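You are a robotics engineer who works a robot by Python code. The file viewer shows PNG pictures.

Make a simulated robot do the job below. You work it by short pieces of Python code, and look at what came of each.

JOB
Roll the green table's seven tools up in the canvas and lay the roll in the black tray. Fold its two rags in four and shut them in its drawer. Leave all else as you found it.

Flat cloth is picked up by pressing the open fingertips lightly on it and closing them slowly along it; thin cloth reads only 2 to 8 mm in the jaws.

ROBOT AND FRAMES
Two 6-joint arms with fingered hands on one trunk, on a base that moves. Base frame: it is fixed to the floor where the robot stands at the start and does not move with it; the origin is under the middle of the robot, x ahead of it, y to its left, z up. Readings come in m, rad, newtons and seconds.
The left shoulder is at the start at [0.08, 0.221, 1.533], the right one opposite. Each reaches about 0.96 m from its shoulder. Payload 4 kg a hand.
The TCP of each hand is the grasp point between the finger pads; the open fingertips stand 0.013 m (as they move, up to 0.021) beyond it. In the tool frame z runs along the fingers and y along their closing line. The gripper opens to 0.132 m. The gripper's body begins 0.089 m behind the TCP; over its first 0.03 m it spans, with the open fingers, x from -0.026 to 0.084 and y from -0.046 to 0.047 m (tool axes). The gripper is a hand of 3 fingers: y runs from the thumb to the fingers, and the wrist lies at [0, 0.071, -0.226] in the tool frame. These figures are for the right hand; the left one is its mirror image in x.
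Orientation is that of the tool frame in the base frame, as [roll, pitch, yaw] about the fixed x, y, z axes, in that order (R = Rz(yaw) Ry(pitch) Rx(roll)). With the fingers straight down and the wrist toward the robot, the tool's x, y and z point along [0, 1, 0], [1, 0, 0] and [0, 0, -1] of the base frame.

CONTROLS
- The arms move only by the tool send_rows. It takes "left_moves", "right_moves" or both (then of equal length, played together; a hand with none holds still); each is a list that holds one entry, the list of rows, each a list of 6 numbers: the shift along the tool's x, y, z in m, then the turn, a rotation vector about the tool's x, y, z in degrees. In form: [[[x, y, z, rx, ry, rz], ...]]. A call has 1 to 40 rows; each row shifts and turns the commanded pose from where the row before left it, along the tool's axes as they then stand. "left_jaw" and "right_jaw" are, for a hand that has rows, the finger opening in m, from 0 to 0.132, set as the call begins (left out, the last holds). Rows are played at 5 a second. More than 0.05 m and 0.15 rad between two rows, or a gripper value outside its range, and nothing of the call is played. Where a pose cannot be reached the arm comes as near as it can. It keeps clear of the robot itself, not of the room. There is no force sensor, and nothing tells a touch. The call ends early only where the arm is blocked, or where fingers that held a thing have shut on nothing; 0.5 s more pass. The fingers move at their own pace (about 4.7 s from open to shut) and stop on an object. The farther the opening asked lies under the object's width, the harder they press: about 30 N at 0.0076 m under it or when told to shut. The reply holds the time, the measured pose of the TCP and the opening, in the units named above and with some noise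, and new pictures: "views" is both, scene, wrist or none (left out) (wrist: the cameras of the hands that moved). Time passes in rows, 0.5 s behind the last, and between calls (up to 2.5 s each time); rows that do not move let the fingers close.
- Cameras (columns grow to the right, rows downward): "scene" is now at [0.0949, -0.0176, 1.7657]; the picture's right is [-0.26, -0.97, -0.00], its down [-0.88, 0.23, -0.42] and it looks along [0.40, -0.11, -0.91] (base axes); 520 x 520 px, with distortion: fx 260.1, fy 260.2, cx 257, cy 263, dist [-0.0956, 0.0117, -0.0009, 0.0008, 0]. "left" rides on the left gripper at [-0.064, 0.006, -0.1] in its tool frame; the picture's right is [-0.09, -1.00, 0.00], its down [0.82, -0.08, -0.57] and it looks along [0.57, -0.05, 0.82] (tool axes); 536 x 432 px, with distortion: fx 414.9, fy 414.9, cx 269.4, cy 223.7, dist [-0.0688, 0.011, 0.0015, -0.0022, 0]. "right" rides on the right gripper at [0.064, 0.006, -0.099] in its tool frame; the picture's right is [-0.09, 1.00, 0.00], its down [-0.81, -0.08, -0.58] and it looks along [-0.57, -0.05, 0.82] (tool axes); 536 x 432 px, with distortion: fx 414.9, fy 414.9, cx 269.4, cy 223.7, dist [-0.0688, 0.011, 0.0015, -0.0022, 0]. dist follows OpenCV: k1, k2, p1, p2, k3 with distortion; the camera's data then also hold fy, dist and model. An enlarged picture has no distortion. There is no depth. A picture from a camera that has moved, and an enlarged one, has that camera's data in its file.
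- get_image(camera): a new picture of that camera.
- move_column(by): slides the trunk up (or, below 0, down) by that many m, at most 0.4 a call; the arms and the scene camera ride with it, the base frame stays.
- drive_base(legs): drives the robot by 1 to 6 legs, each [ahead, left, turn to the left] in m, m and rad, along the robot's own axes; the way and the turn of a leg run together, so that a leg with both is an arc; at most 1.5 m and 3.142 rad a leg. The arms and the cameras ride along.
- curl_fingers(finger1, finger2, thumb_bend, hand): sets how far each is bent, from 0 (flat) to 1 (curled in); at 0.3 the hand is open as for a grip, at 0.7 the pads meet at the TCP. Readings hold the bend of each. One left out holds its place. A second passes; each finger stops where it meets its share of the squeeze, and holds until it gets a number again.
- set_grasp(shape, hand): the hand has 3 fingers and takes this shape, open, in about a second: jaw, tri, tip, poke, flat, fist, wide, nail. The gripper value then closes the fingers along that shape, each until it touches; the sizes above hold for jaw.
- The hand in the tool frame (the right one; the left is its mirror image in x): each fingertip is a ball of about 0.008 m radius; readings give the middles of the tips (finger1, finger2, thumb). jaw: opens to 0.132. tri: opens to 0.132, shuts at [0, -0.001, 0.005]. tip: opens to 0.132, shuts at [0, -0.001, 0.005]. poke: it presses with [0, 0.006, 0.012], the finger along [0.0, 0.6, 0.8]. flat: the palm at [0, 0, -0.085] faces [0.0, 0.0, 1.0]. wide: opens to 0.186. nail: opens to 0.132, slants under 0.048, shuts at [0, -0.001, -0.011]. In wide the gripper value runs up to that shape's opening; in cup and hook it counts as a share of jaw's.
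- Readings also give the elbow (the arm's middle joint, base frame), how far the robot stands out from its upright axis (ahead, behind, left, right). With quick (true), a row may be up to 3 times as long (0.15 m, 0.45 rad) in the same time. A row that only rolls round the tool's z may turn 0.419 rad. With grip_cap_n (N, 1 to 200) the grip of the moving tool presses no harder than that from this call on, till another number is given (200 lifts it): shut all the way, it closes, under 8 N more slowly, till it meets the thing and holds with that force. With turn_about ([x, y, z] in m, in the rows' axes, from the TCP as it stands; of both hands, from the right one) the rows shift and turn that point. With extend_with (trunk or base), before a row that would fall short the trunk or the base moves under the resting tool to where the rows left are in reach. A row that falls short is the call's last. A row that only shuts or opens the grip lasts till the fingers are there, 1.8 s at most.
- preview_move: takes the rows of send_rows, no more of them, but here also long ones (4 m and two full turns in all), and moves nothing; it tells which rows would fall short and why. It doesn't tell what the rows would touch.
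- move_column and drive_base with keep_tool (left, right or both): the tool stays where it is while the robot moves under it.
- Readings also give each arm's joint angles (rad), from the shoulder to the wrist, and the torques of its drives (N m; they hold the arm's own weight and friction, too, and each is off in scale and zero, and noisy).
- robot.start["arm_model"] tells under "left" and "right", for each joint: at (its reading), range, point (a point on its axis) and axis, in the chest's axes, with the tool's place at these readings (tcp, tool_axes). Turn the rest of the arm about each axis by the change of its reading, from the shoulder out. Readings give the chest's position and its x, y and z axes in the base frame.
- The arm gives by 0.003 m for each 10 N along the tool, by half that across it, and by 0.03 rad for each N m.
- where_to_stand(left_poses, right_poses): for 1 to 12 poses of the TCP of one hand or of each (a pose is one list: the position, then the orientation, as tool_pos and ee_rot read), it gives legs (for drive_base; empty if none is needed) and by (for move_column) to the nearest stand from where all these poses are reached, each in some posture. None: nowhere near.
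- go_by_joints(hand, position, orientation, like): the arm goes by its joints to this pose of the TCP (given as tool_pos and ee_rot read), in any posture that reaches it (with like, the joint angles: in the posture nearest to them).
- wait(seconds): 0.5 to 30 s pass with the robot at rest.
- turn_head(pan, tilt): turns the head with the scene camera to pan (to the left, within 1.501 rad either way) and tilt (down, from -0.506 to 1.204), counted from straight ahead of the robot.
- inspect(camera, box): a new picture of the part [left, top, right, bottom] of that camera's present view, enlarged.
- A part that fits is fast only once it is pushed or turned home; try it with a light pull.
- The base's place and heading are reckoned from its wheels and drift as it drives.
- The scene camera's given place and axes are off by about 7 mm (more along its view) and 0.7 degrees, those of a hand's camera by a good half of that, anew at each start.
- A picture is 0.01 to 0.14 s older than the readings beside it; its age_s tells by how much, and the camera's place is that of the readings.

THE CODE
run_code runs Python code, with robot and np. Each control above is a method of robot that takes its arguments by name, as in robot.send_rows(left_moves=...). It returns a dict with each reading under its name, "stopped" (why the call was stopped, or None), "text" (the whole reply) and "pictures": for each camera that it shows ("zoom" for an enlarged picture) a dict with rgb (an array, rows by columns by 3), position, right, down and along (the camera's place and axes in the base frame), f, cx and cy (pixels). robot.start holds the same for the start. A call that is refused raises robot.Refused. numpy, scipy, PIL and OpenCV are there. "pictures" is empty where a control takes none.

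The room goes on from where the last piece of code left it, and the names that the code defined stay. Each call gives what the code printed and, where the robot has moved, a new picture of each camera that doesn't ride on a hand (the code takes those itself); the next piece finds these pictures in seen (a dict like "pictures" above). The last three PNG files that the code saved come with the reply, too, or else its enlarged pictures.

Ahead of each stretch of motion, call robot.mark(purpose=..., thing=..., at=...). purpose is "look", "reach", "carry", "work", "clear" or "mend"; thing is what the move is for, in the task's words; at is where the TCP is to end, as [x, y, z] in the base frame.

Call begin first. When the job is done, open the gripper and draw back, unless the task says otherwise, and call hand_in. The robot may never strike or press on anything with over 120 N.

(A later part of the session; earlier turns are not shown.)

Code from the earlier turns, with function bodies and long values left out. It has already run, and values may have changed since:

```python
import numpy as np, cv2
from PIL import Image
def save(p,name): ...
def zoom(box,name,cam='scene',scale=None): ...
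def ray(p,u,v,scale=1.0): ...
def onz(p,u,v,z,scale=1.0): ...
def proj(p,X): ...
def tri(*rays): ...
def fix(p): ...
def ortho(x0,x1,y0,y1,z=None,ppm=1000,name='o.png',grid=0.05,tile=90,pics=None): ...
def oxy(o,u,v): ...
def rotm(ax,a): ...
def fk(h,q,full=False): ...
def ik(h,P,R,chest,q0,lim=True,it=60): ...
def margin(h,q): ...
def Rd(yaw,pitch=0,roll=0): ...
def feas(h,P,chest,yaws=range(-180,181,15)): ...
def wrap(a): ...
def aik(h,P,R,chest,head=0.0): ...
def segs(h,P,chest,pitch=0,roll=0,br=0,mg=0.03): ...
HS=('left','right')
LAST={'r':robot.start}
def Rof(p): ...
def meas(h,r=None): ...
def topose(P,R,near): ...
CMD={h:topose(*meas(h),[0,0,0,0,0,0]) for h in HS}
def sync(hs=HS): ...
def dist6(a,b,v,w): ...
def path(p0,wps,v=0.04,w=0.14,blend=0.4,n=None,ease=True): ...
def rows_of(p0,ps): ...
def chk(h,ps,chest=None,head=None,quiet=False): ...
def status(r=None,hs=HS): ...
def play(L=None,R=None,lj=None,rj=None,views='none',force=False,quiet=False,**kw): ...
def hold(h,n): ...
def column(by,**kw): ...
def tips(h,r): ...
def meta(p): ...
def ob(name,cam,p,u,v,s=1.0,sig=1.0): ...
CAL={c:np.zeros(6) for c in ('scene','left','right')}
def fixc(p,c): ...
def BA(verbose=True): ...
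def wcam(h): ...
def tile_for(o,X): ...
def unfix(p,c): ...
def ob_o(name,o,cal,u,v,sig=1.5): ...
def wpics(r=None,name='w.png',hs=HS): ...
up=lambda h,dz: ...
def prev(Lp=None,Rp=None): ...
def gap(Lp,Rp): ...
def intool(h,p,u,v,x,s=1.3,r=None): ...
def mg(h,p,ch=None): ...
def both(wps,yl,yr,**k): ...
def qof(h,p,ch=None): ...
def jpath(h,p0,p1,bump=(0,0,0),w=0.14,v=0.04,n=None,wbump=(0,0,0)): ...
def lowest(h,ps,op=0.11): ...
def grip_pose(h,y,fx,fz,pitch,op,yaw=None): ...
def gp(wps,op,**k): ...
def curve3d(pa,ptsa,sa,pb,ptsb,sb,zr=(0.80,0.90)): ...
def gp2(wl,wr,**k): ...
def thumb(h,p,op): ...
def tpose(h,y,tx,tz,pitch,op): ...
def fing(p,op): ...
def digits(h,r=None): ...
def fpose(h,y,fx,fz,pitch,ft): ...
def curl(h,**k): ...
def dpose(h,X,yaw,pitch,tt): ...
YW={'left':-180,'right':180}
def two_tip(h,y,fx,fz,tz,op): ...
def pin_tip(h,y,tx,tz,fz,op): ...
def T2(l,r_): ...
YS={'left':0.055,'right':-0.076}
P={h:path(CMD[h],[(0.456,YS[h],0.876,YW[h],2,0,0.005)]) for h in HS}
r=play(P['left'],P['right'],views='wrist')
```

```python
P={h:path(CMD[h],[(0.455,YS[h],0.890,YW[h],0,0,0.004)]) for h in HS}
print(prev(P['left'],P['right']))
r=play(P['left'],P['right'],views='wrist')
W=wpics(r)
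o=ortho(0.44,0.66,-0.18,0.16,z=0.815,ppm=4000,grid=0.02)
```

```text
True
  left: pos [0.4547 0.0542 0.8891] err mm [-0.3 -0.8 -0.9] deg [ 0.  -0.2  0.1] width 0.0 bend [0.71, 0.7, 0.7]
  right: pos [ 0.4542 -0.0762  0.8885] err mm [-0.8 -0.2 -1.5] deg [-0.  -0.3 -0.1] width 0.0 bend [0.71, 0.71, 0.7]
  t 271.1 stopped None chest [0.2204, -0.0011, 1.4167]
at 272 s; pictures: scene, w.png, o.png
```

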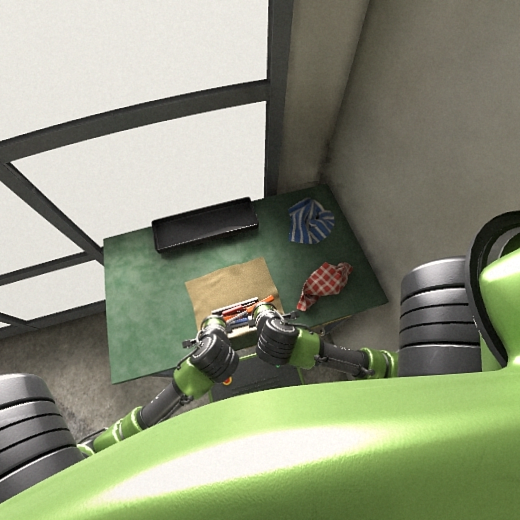

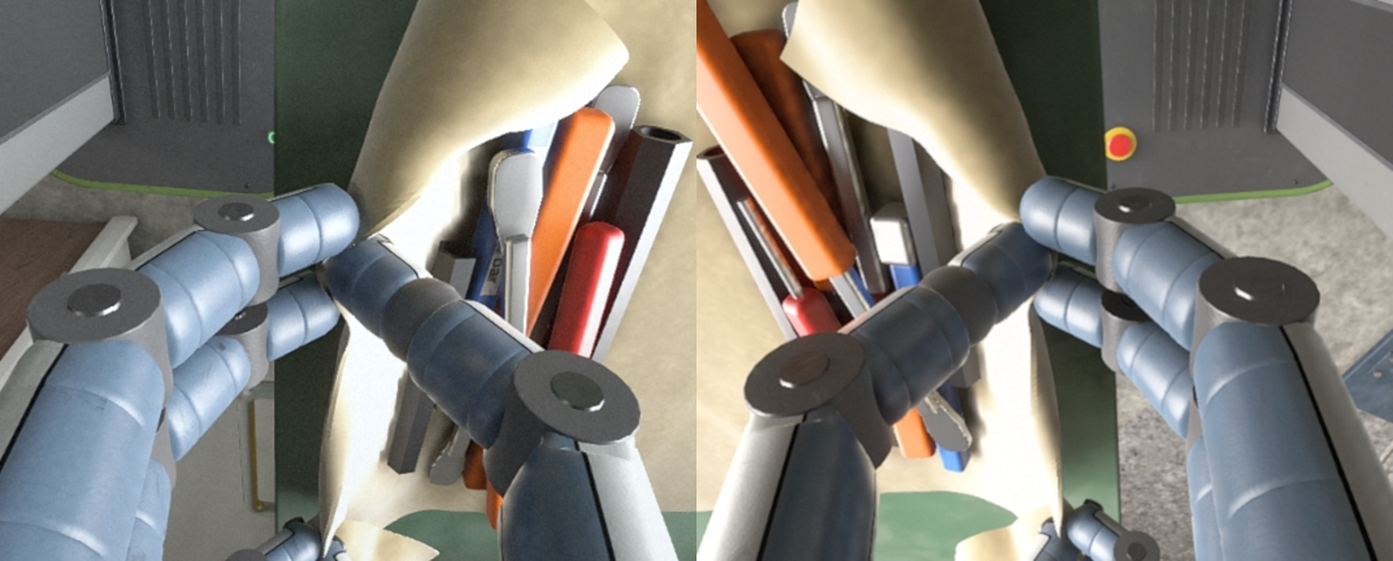

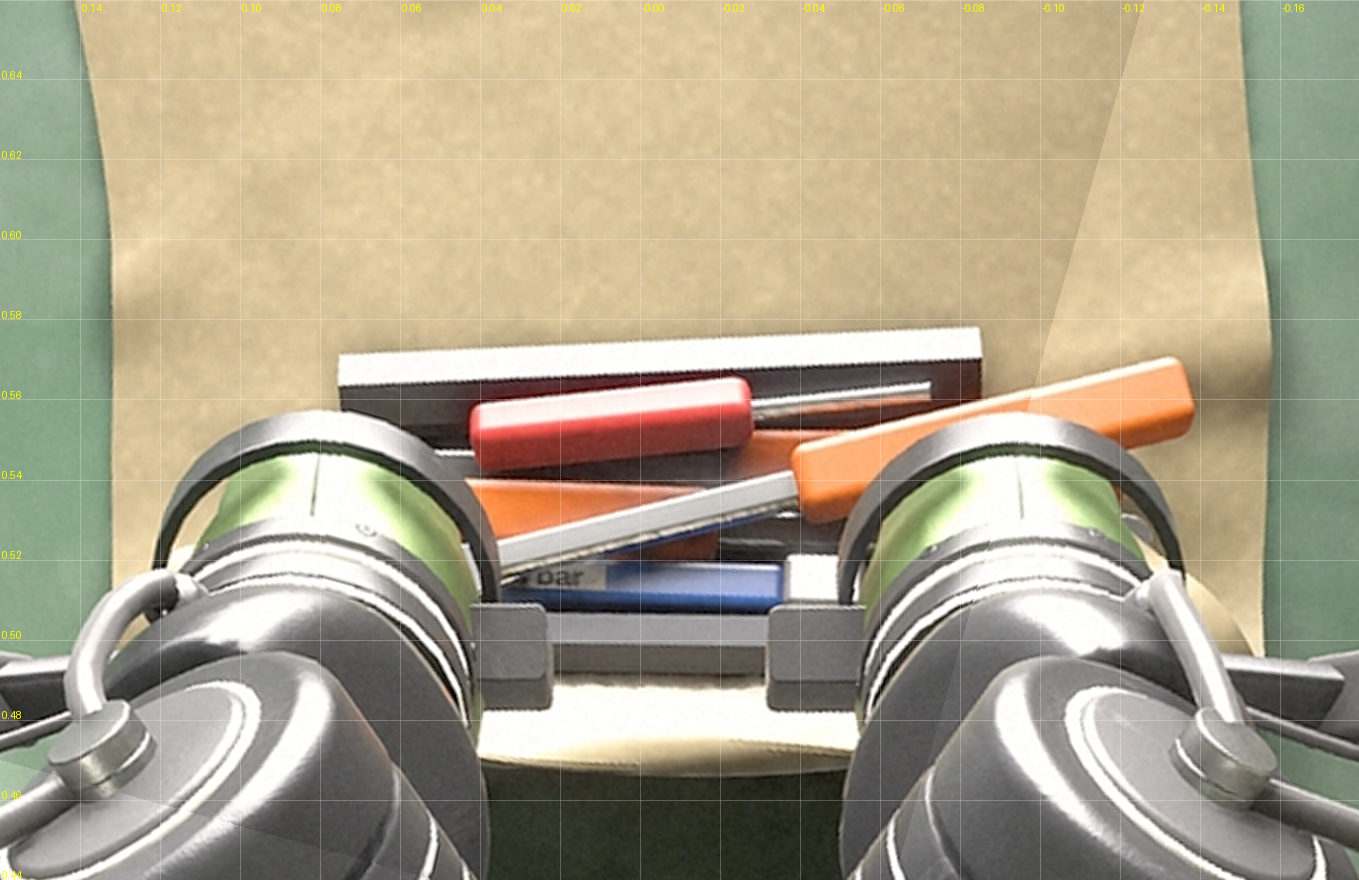

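```python
P={h:path(CMD[h],[(0.468,YS[h],0.903+dz,YW[h],-2,0,0.005)]) for h,dz in (('left',-0.001),('right',0.003))}
print(prev(P['left'],P['right']))
r=play(P['left'],P['right'],views='wrist')
W=wpics(r)
o=ortho(0.44,0.66,-0.18,0.16,z=0.815,ppm=4000,grid=0.02)
```

```text
True
  left: pos [0.4678 0.0547 0.9015] err mm [-0.2 -0.3 -0.5] deg [ 0.  -0.   0.2] width 0.0 bend [0.71, 0.7, 0.7]
  right: pos [ 0.4672 -0.0761  0.9046] err mm [-0.8 -0.1 -1.4] deg [ 0.3 -0.4 -0. ] width 0.0 bend [0.71, 0.71, 0.7]
  t 273.3 stopped None chest [0.2204, -0.001, 1.4167]
at 274 s; pictures: scene, w.png, o.png
```

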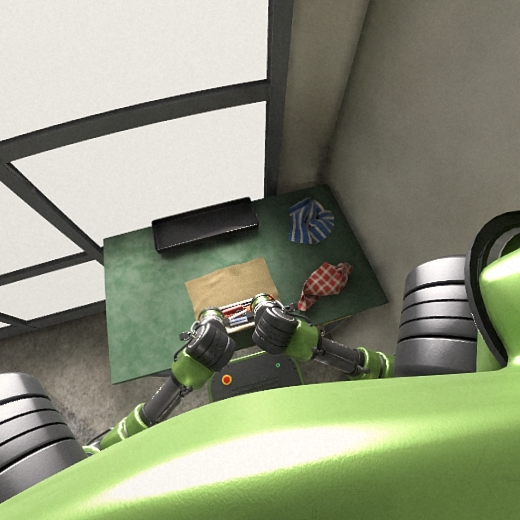

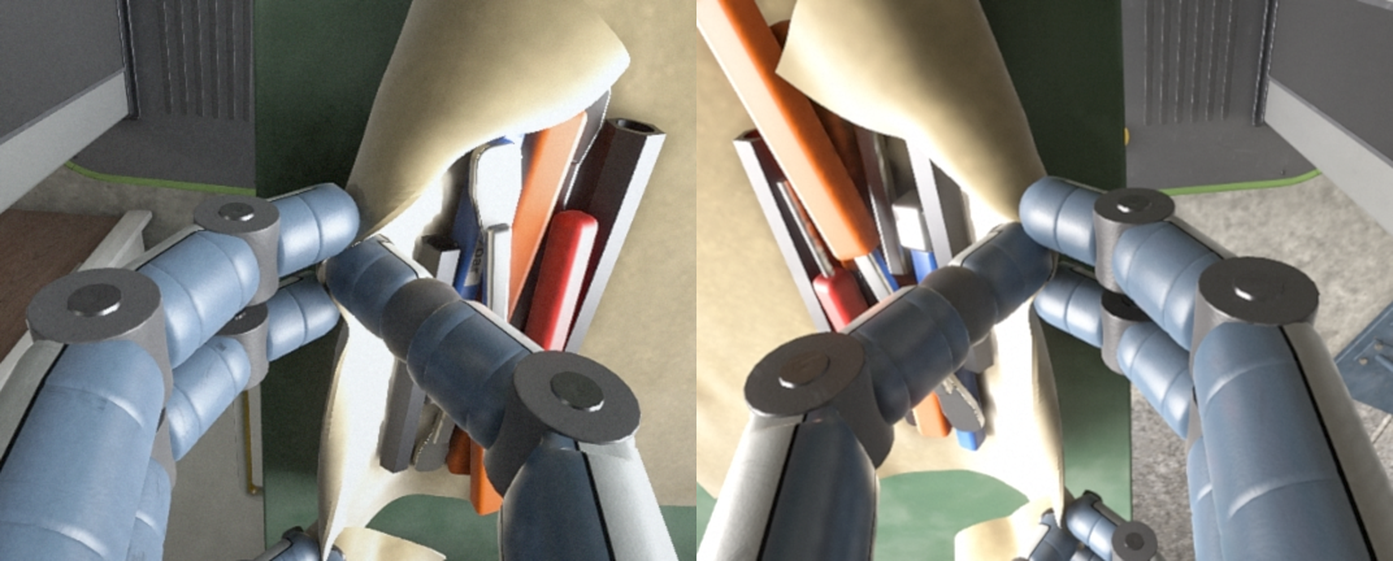

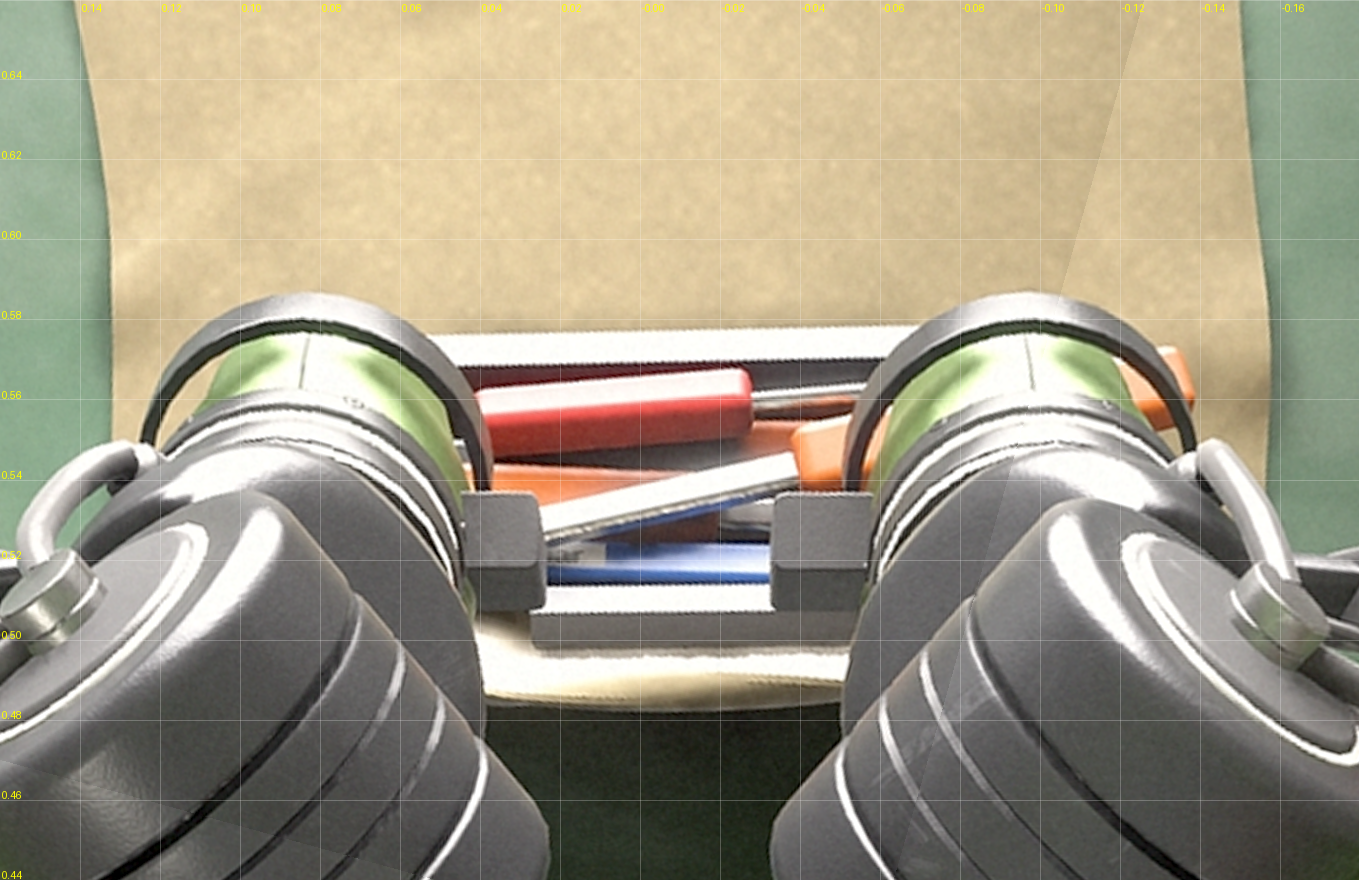

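```python
P={h:path(CMD[h],[(0.479,YS[h],0.914+dz,YW[h],-4,0,0.005)]) for h,dz in (('left',-0.002),('right',0.004))}
print(prev(P['left'],P['right']))
r=play(P['left'],P['right'],views='wrist')
W=wpics(r)
o=ortho(0.44,0.66,-0.18,0.16,z=0.815,ppm=4000,grid=0.02)
```

```text
True
  left: pos [0.4789 0.0545 0.9117] err mm [-0.1 -0.5 -0.3] deg [ 0.1 -0.   0.1] width 0.0 bend [0.71, 0.7, 0.7]
  right: pos [ 0.4779 -0.076   0.9166] err mm [-1.1  0.  -1.4] deg [-0.1 -0.3 -0.1] width 0.0 bend [0.71, 0.71, 0.7]
  t 275.1 stopped None chest [0.2205, -0.0011, 1.4167]
at 276 s; pictures: scene, w.png, o.png
```

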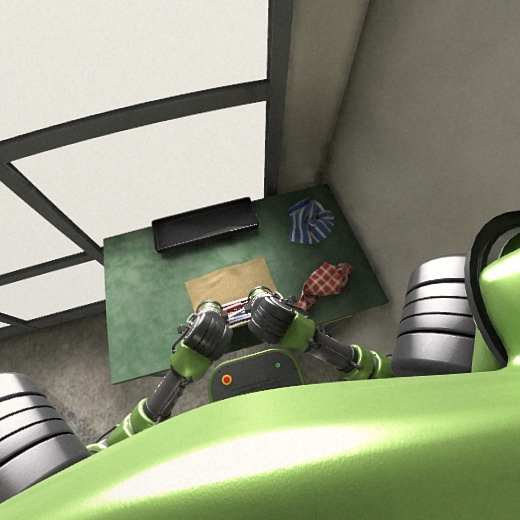

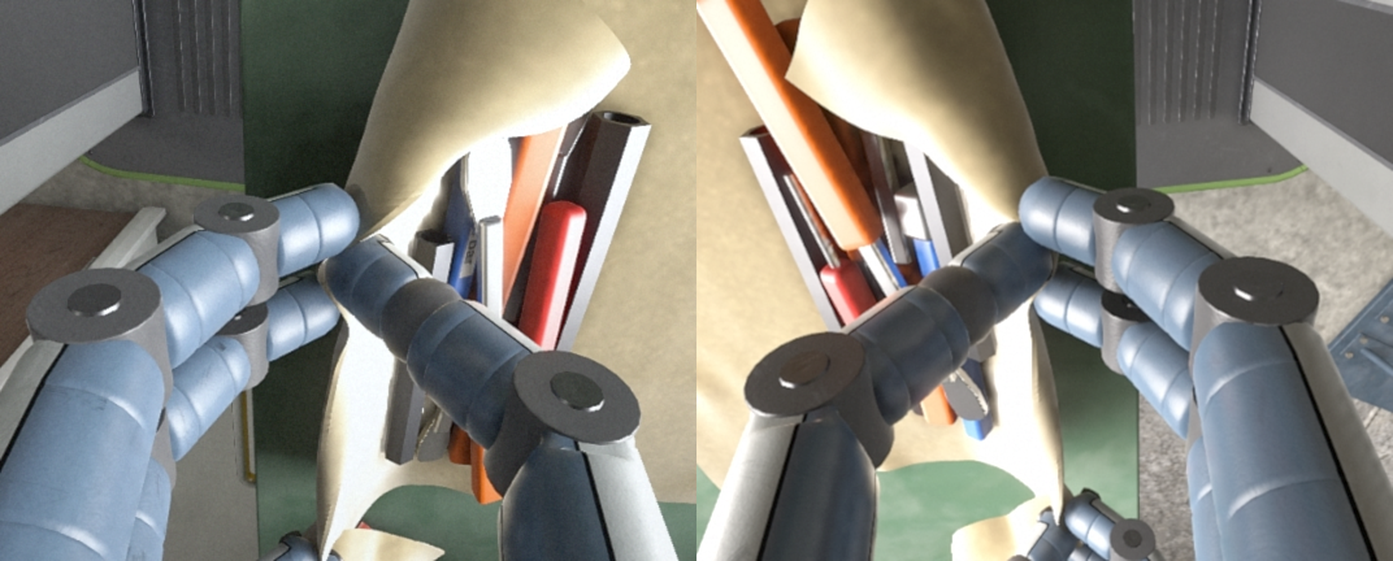

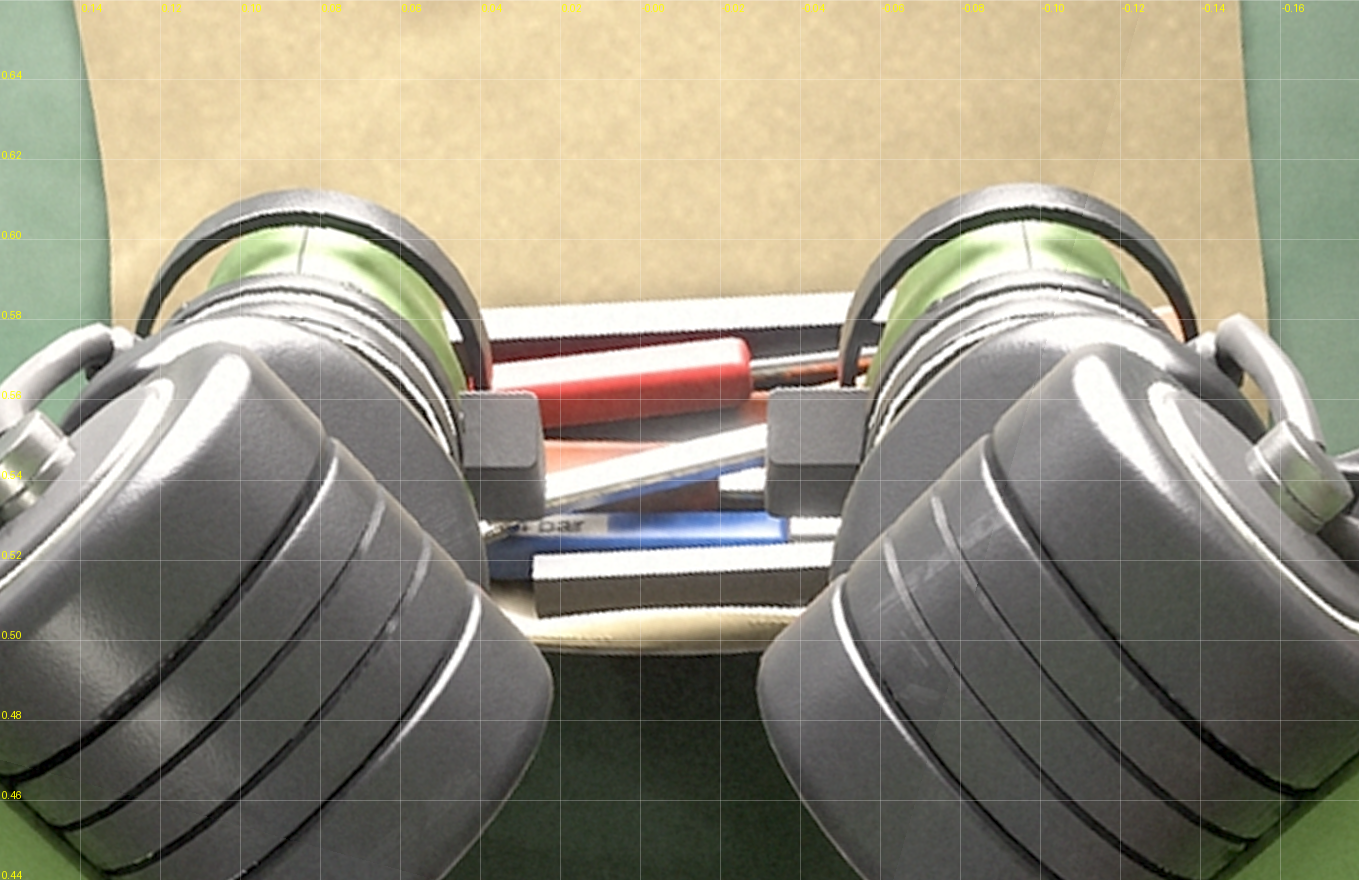

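```python
zl=fixc(robot.inspect(camera='left',box=[270,130,440,400])['pictures']['zoom'],CAL['left'])
zr=fixc(robot.inspect(camera='right',box=[90,80,260,350])['pictures']['zoom'],CAL['right'])
im=np.hstack([zl['rgb'],zr['rgb']]); print(zl['rgb'].shape); Image.fromarray(im).resize((int(im.shape[1]*1.8),int(im.shape[0]*1.8)),Image.LANCZOS).save('c.png')
```

```text
(434, 536, 3)
at 276 s; pictures: c.png
```

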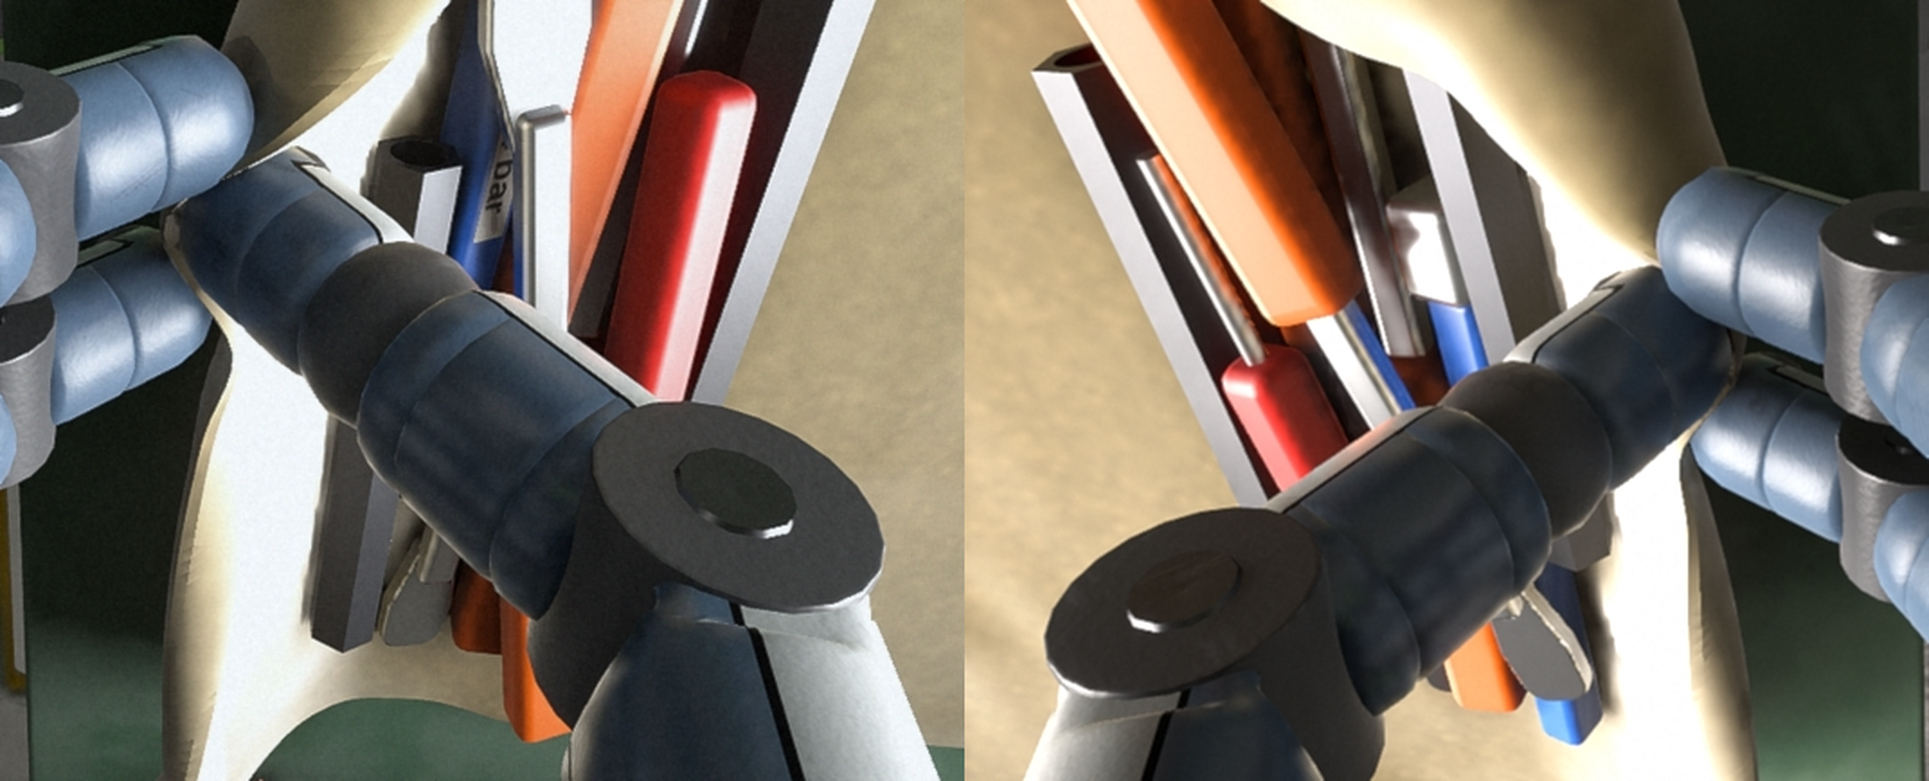

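```python
ox2=536*1.8
def T3(l,r_):
    X,e=tri(ray(zl,l[0],l[1],1.8),ray(zr,r_[0]-ox2,r_[1],1.8)); return np.round(X,4),np.round(e,4)
print('chrome left end top vertex',T3((424,172),(1577,571)))
print('chrome left end rear vertex',T3((385,157),(1610,556)))
print('red left end',T3((715,90),(1300,520)))
print('black R end',T3((560,640),(1032,72)))
for z in (0.825,0.83,0.835,0.84,0.845):
    print(z,np.round(onz(zl,424,172,z,1.8),4),np.round(onz(zl,345,650,z,1.8),4),np.round(onz(zl,461,166,z,1.8),4))
for z in (0.815,0.82,0.825,0.83):
    print('gauge R end',z,np.round(onz(zr,1410-ox2,205,z,1.8),4),' L end',np.round(onz(zr,1570-ox2,742,z,1.8),4))
```

```text
chrome left end top vertex (array([0.5111, 0.0242, 0.8339]), array([0.0006, 0.0006]))
chrome left end rear vertex (array([0.5043, 0.0243, 0.8302]), array([0.0007, 0.0007]))
red left end (array([0.5745, 0.0291, 0.798 ]), array([0.0042, 0.0042]))
black R end (array([ 0.5694, -0.0917,  0.8375]), array([0.0052, 0.0052]))
0.825 [0.5132 0.0193 0.825 ] [ 0.5194 -0.1169  0.825 ] [0.5195 0.0214 0.825 ]
0.83 [0.5124 0.022  0.83  ] [ 0.5184 -0.1105  0.83  ] [0.5185 0.0241 0.83  ]
0.835 [0.5115 0.0248 0.835 ] [ 0.5174 -0.1041  0.835 ] [0.5175 0.0268 0.835 ]
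0.84 [0.5107 0.0276 0.84  ] [ 0.5164 -0.0977  0.84  ] [0.5165 0.0295 0.84  ]
0.845 [0.5098 0.0303 0.845 ] [ 0.5153 -0.0913  0.845 ] [0.5155 0.0322 0.845 ]
gauge R end 0.815 [ 0.5301 -0.0535  0.815 ]  L end [0.525  0.0993 0.815 ]
gauge R end 0.82 [ 0.5288 -0.0556  0.82  ]  L end [0.5238 0.0935 0.82  ]
gauge R end 0.825 [ 0.5275 -0.0578  0.825 ]  L end [0.5227 0.0876 0.825 ]
gauge R end 0.83 [ 0.5263 -0.0599  0.83  ]  L end [0.5215 0.0818 0.83  ]
at 276 s; pictures: none, as the robot has not moved
```

```python
P={h:path(CMD[h],[(0.505,YS[h],0.9205+dz,YW[h],-7,0,0.01),(0.536,YS[h],0.915+dz,YW[h],-12,0,0.01),(0.566,YS[h],0.899+dz,YW[h],-18,0,0.01)],n=10) for h,dz in (('left',-0.003),('right',0.003))}
print(len(P['left']),len(P['right']),prev(P['left'],P['right']))
robot.mark(purpose='work',thing='canvas hem (roll it over the tools)',at=list(P['left'][-1][:3]))
r=play(P['left'],P['right'],views='wrist')
W=wpics(r)
o=ortho(0.44,0.66,-0.18,0.16,z=0.815,ppm=4000,grid=0.02)
```

```text
11 11 True
  left: pos [0.5659 0.0546 0.8959] err mm [-0.1 -0.4 -0.1] deg [-0. -0. -0.] width 0.0 bend [0.71, 0.7, 0.7]
  right: pos [ 0.5654 -0.0761  0.9011] err mm [-0.6 -0.1 -0.9] deg [-0.1 -0.1 -0.1] width 0.0 bend [0.71, 0.71, 0.7]
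  t 278.9 stopped None chest [0.2214, -0.001, 1.4168]
at 279 s; pictures: scene, w.png, o.png
```

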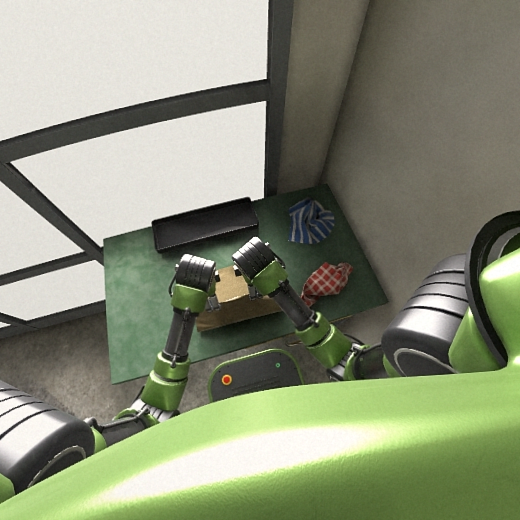

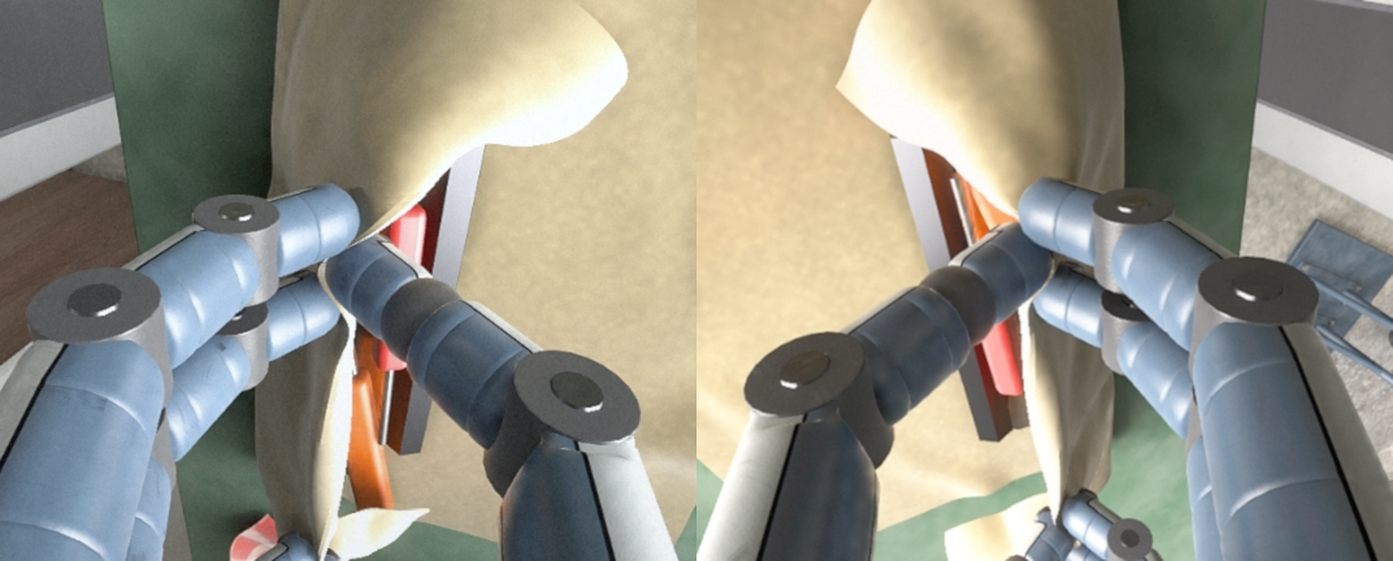

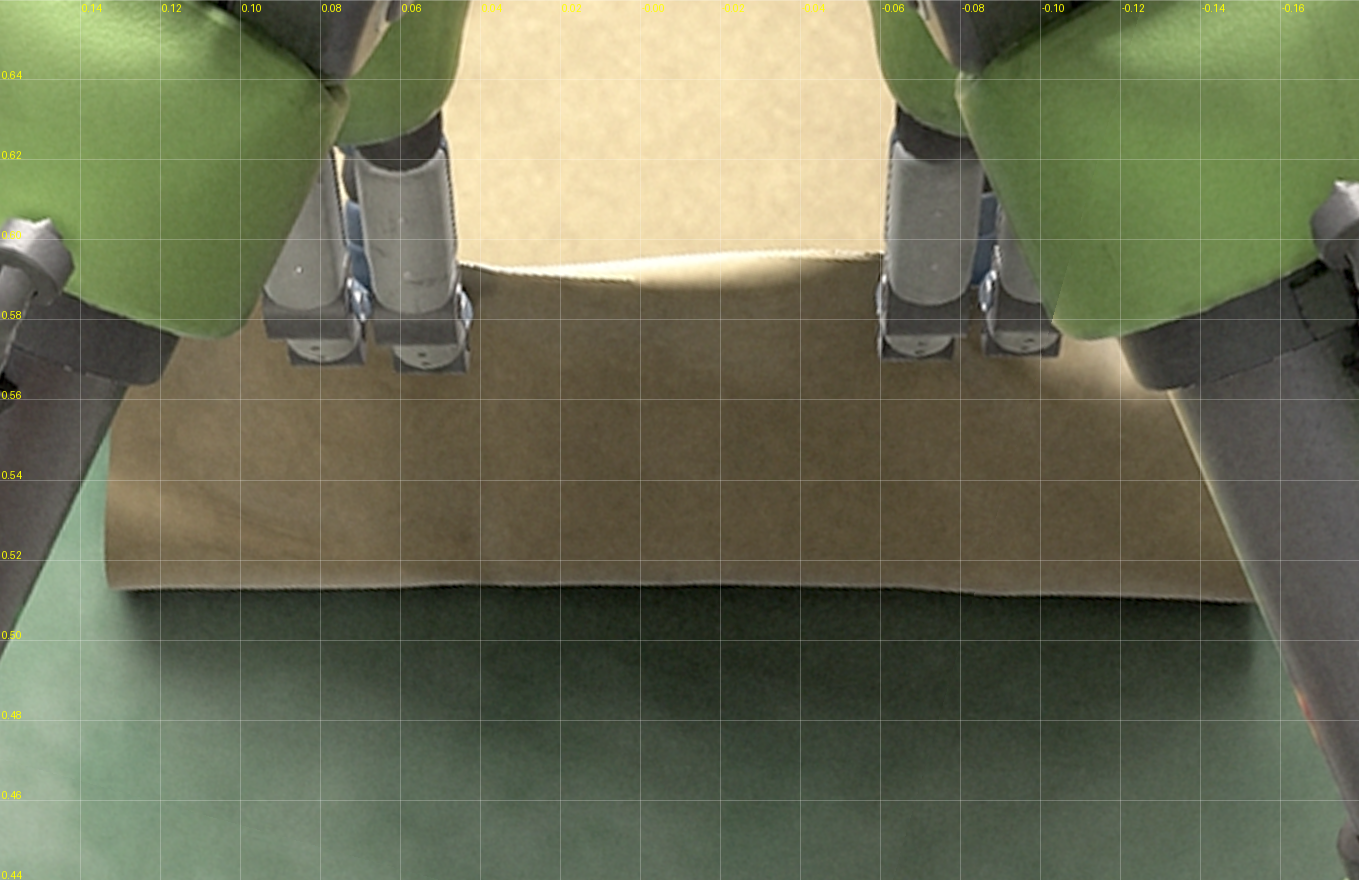

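```python
print(T2((420,452),(892,140)),T2((484,145),(997,441)))
for z in (0.811,0.82):
    print(z,np.round(onz(W['left'],484,147,z,1.3),4),np.round(onz(W['left'],421,450,z,1.3),4),np.round(onz(W['right'],892-697,141,z,1.3),4),np.round(onz(W['right'],980-697,438,z,1.3),4))
zl=fixc(robot.inspect(camera='left',box=[230,120,400,420])['pictures']['zoom'],CAL['left'])
zr=fixc(robot.inspect(camera='right',box=[130,80,300,380])['pictures']['zoom'],CAL['right'])
im=np.hstack([zl['rgb'],zr['rgb']]); Image.fromarray(im).resize((int(im.shape[1]*1.6),int(im.shape[0]*1.6)),Image.LANCZOS).save('c.png')
```

```text
(array([ 0.5917, -0.0853,  0.8174]), array([0.0009, 0.0009])) (array([0.5829, 0.0683, 0.8229]), array([0.0048, 0.0048]))
0.811 [0.5875 0.064  0.811 ] [ 0.5928 -0.0911  0.811 ] [ 0.5909 -0.083   0.811 ] [0.5855 0.0762 0.811 ]
0.82 [0.5878 0.0669 0.82  ] [ 0.5928 -0.0805  0.82  ] [ 0.5909 -0.0857  0.82  ] [0.5857 0.0659 0.82  ]
at 279 s; pictures: c.png
```

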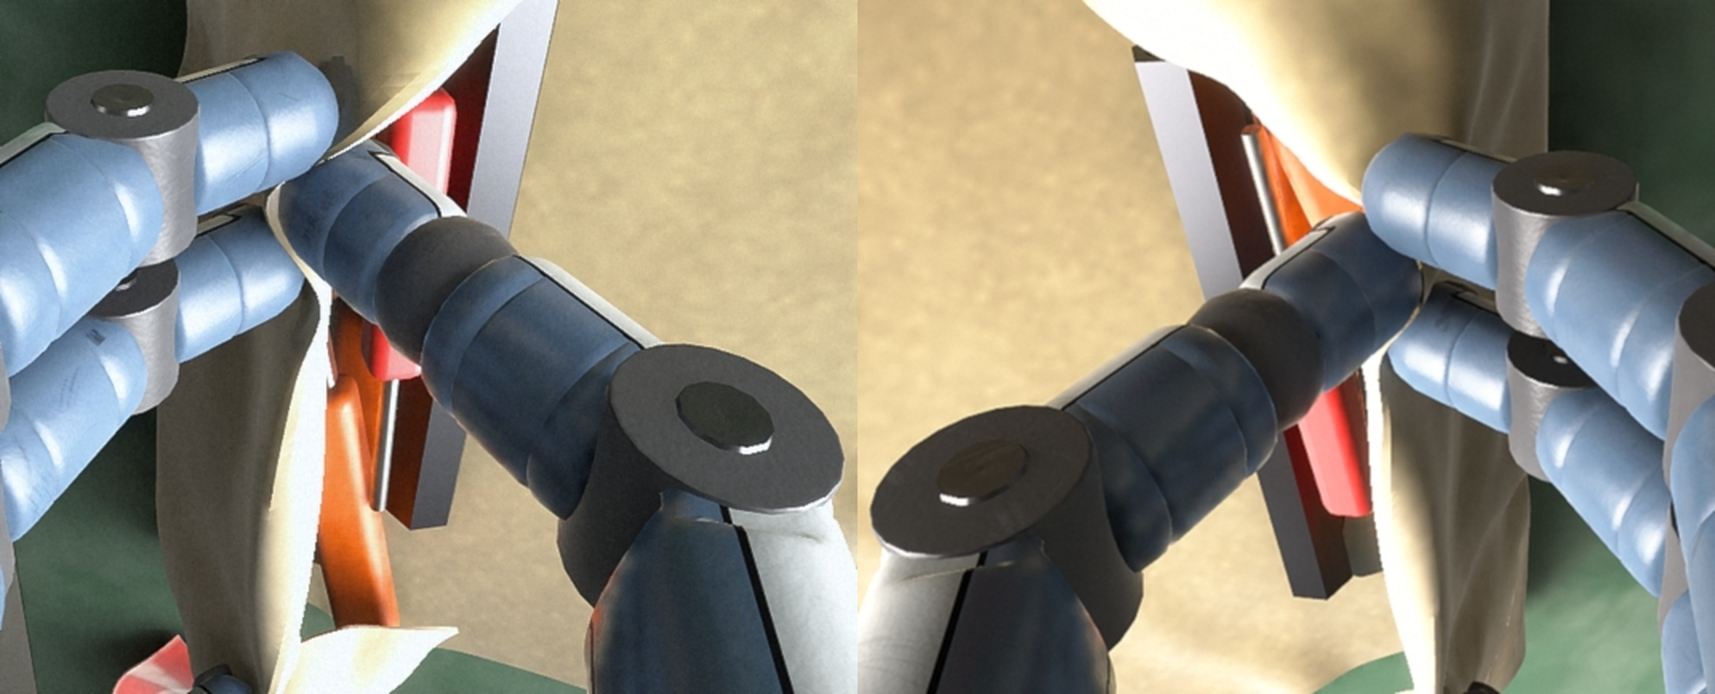

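```python
P={h:path(CMD[h],[(0.588+dx,YS[h],0.876+dz,YW[h],-27,0,0.01),(0.599+dx,YS[h],0.856,YW[h],-35,0,0.01),(0.600+dx,YS[h],0.842,YW[h],-40,0,0.008)],n=8) for h,dx,dz in (('left',-0.002,-0.002),('right',0.004,0.002))}
print(len(P['left']),len(P['right']),prev(P['left'],P['right']))
r=play(P['left'],P['right'],views='wrist')
W=wpics(r)
o=ortho(0.44,0.66,-0.18,0.16,z=0.815,ppm=4000,grid=0.02)
```

```text
8 9 True
  left: pos [0.5979 0.0546 0.8419] err mm [-0.1 -0.4 -0.1] deg [-0.1  0.  -0. ] width 0.0 bend [0.71, 0.7, 0.7]
  right: pos [ 0.6036 -0.0759  0.8412] err mm [-0.4  0.1 -0.8] deg [-0.1 -0.1  0. ] width 0.0 bend [0.71, 0.71, 0.7]
  t 281.5 stopped None chest [0.2223, -0.001, 1.4168]
at 282 s; pictures: scene, w.png, o.png
```

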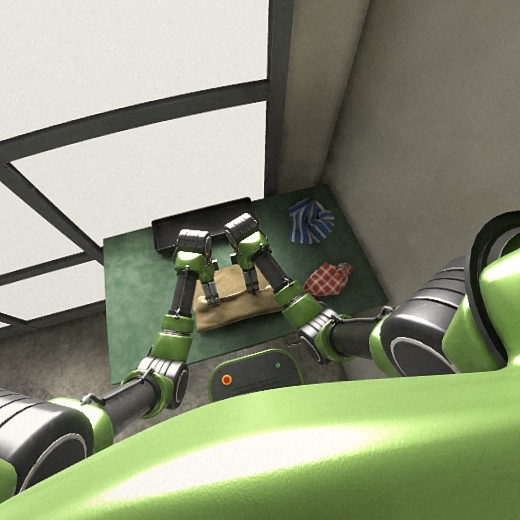

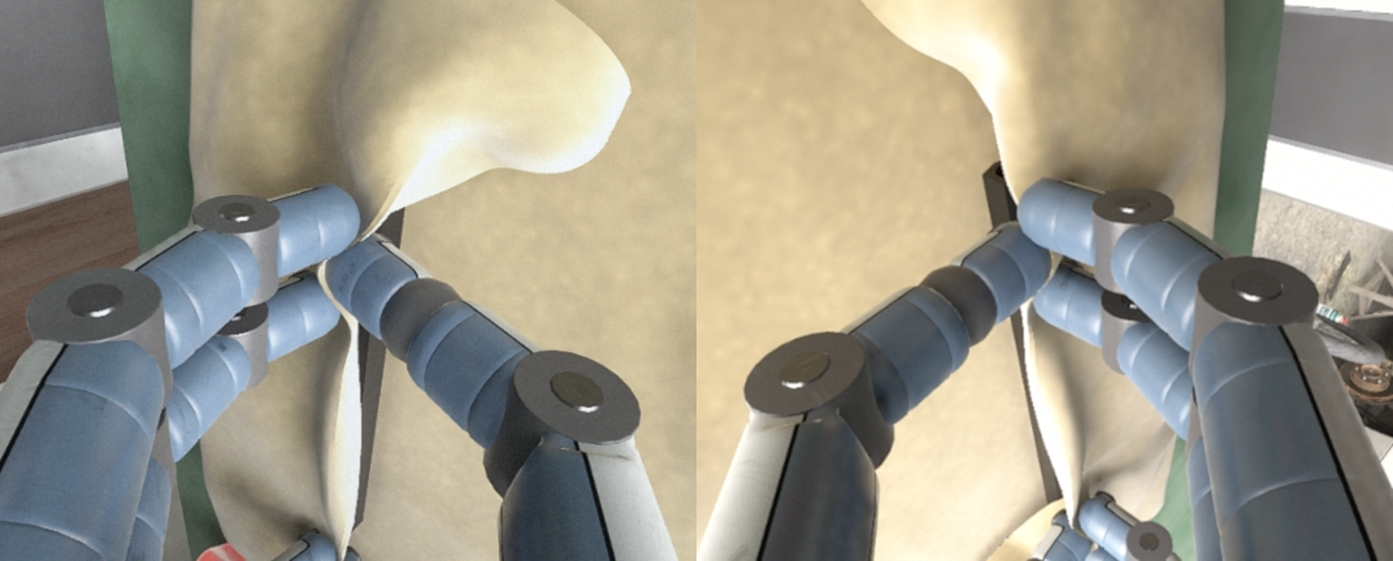

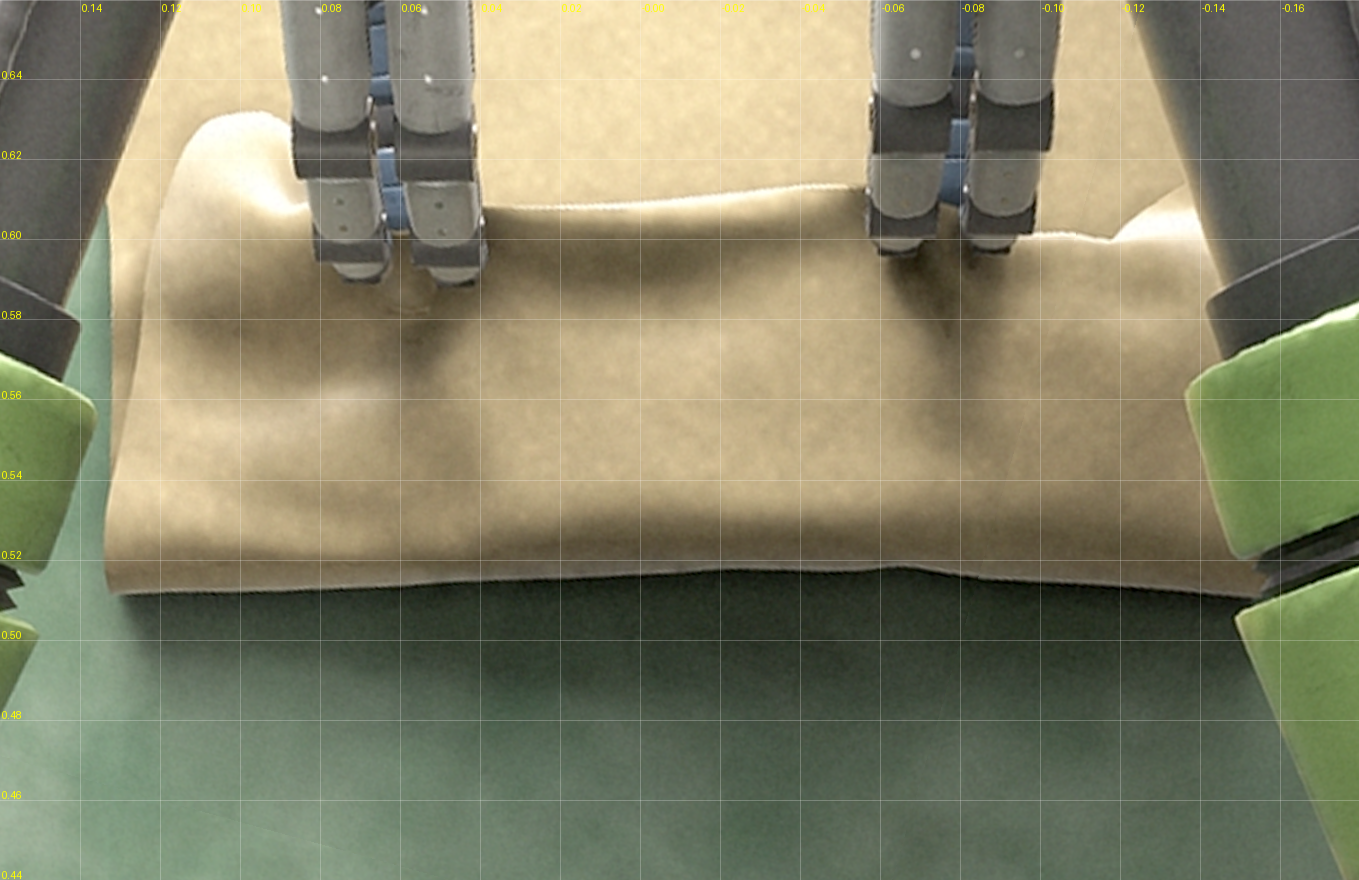

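```python
print(np.round(onz(W['left'],402,212,0.812,1.3),4),np.round(onz(W['right'],983-697,172,0.812,1.3),4))
P={}
for h in HS:
    F=CMD[h][:3]+Rof(CMD[h])@[0,0.008,0.005]; n=6
    P[h]=[grip_pose(h,YS[h],F[0],F[2],-40+10*(k+1)/n,0.005*(k+1),YW[h]) for k in range(n)]
robot.mark(purpose='clear',thing='canvas hem',at=list(P['left'][-1][:3]))
r=play(P['left'],P['right'],lj=0.030,rj=0.030,views='wrist',grip_cap_n=16)
for h in HS: print(h,np.round(tips(h,r),4).tolist())
W=wpics(r)
o=ortho(0.44,0.66,-0.18,0.16,z=0.815,ppm=4000,grid=0.02)
```

```text
[0.5932 0.0609 0.812 ] [ 0.5974 -0.0892  0.812 ]
  left: pos [0.6106 0.0548 0.8361] err mm [-0.5 -0.2 -0. ] deg [-0.2  0.1 -0. ] width 0.031 bend [0.61, 0.61, 0.6]
  right: pos [ 0.6163 -0.0762  0.8358] err mm [-0.8 -0.2 -0.3] deg [-0.2 -0.   0.1] width 0.0298 bend [0.61, 0.6, 0.61]
  t 283.1 stopped None chest [0.222, -0.0011, 1.4168]
left [[0.5882, 0.0669, 0.8428], [0.5888, 0.0433, 0.8434], [0.6294, 0.0549, 0.8203]]
right [[0.5936, -0.0888, 0.8432], [0.5919, -0.0646, 0.8442], [0.6354, -0.0764, 0.8197]]
at 283 s; pictures: scene, w.png, o.png
```

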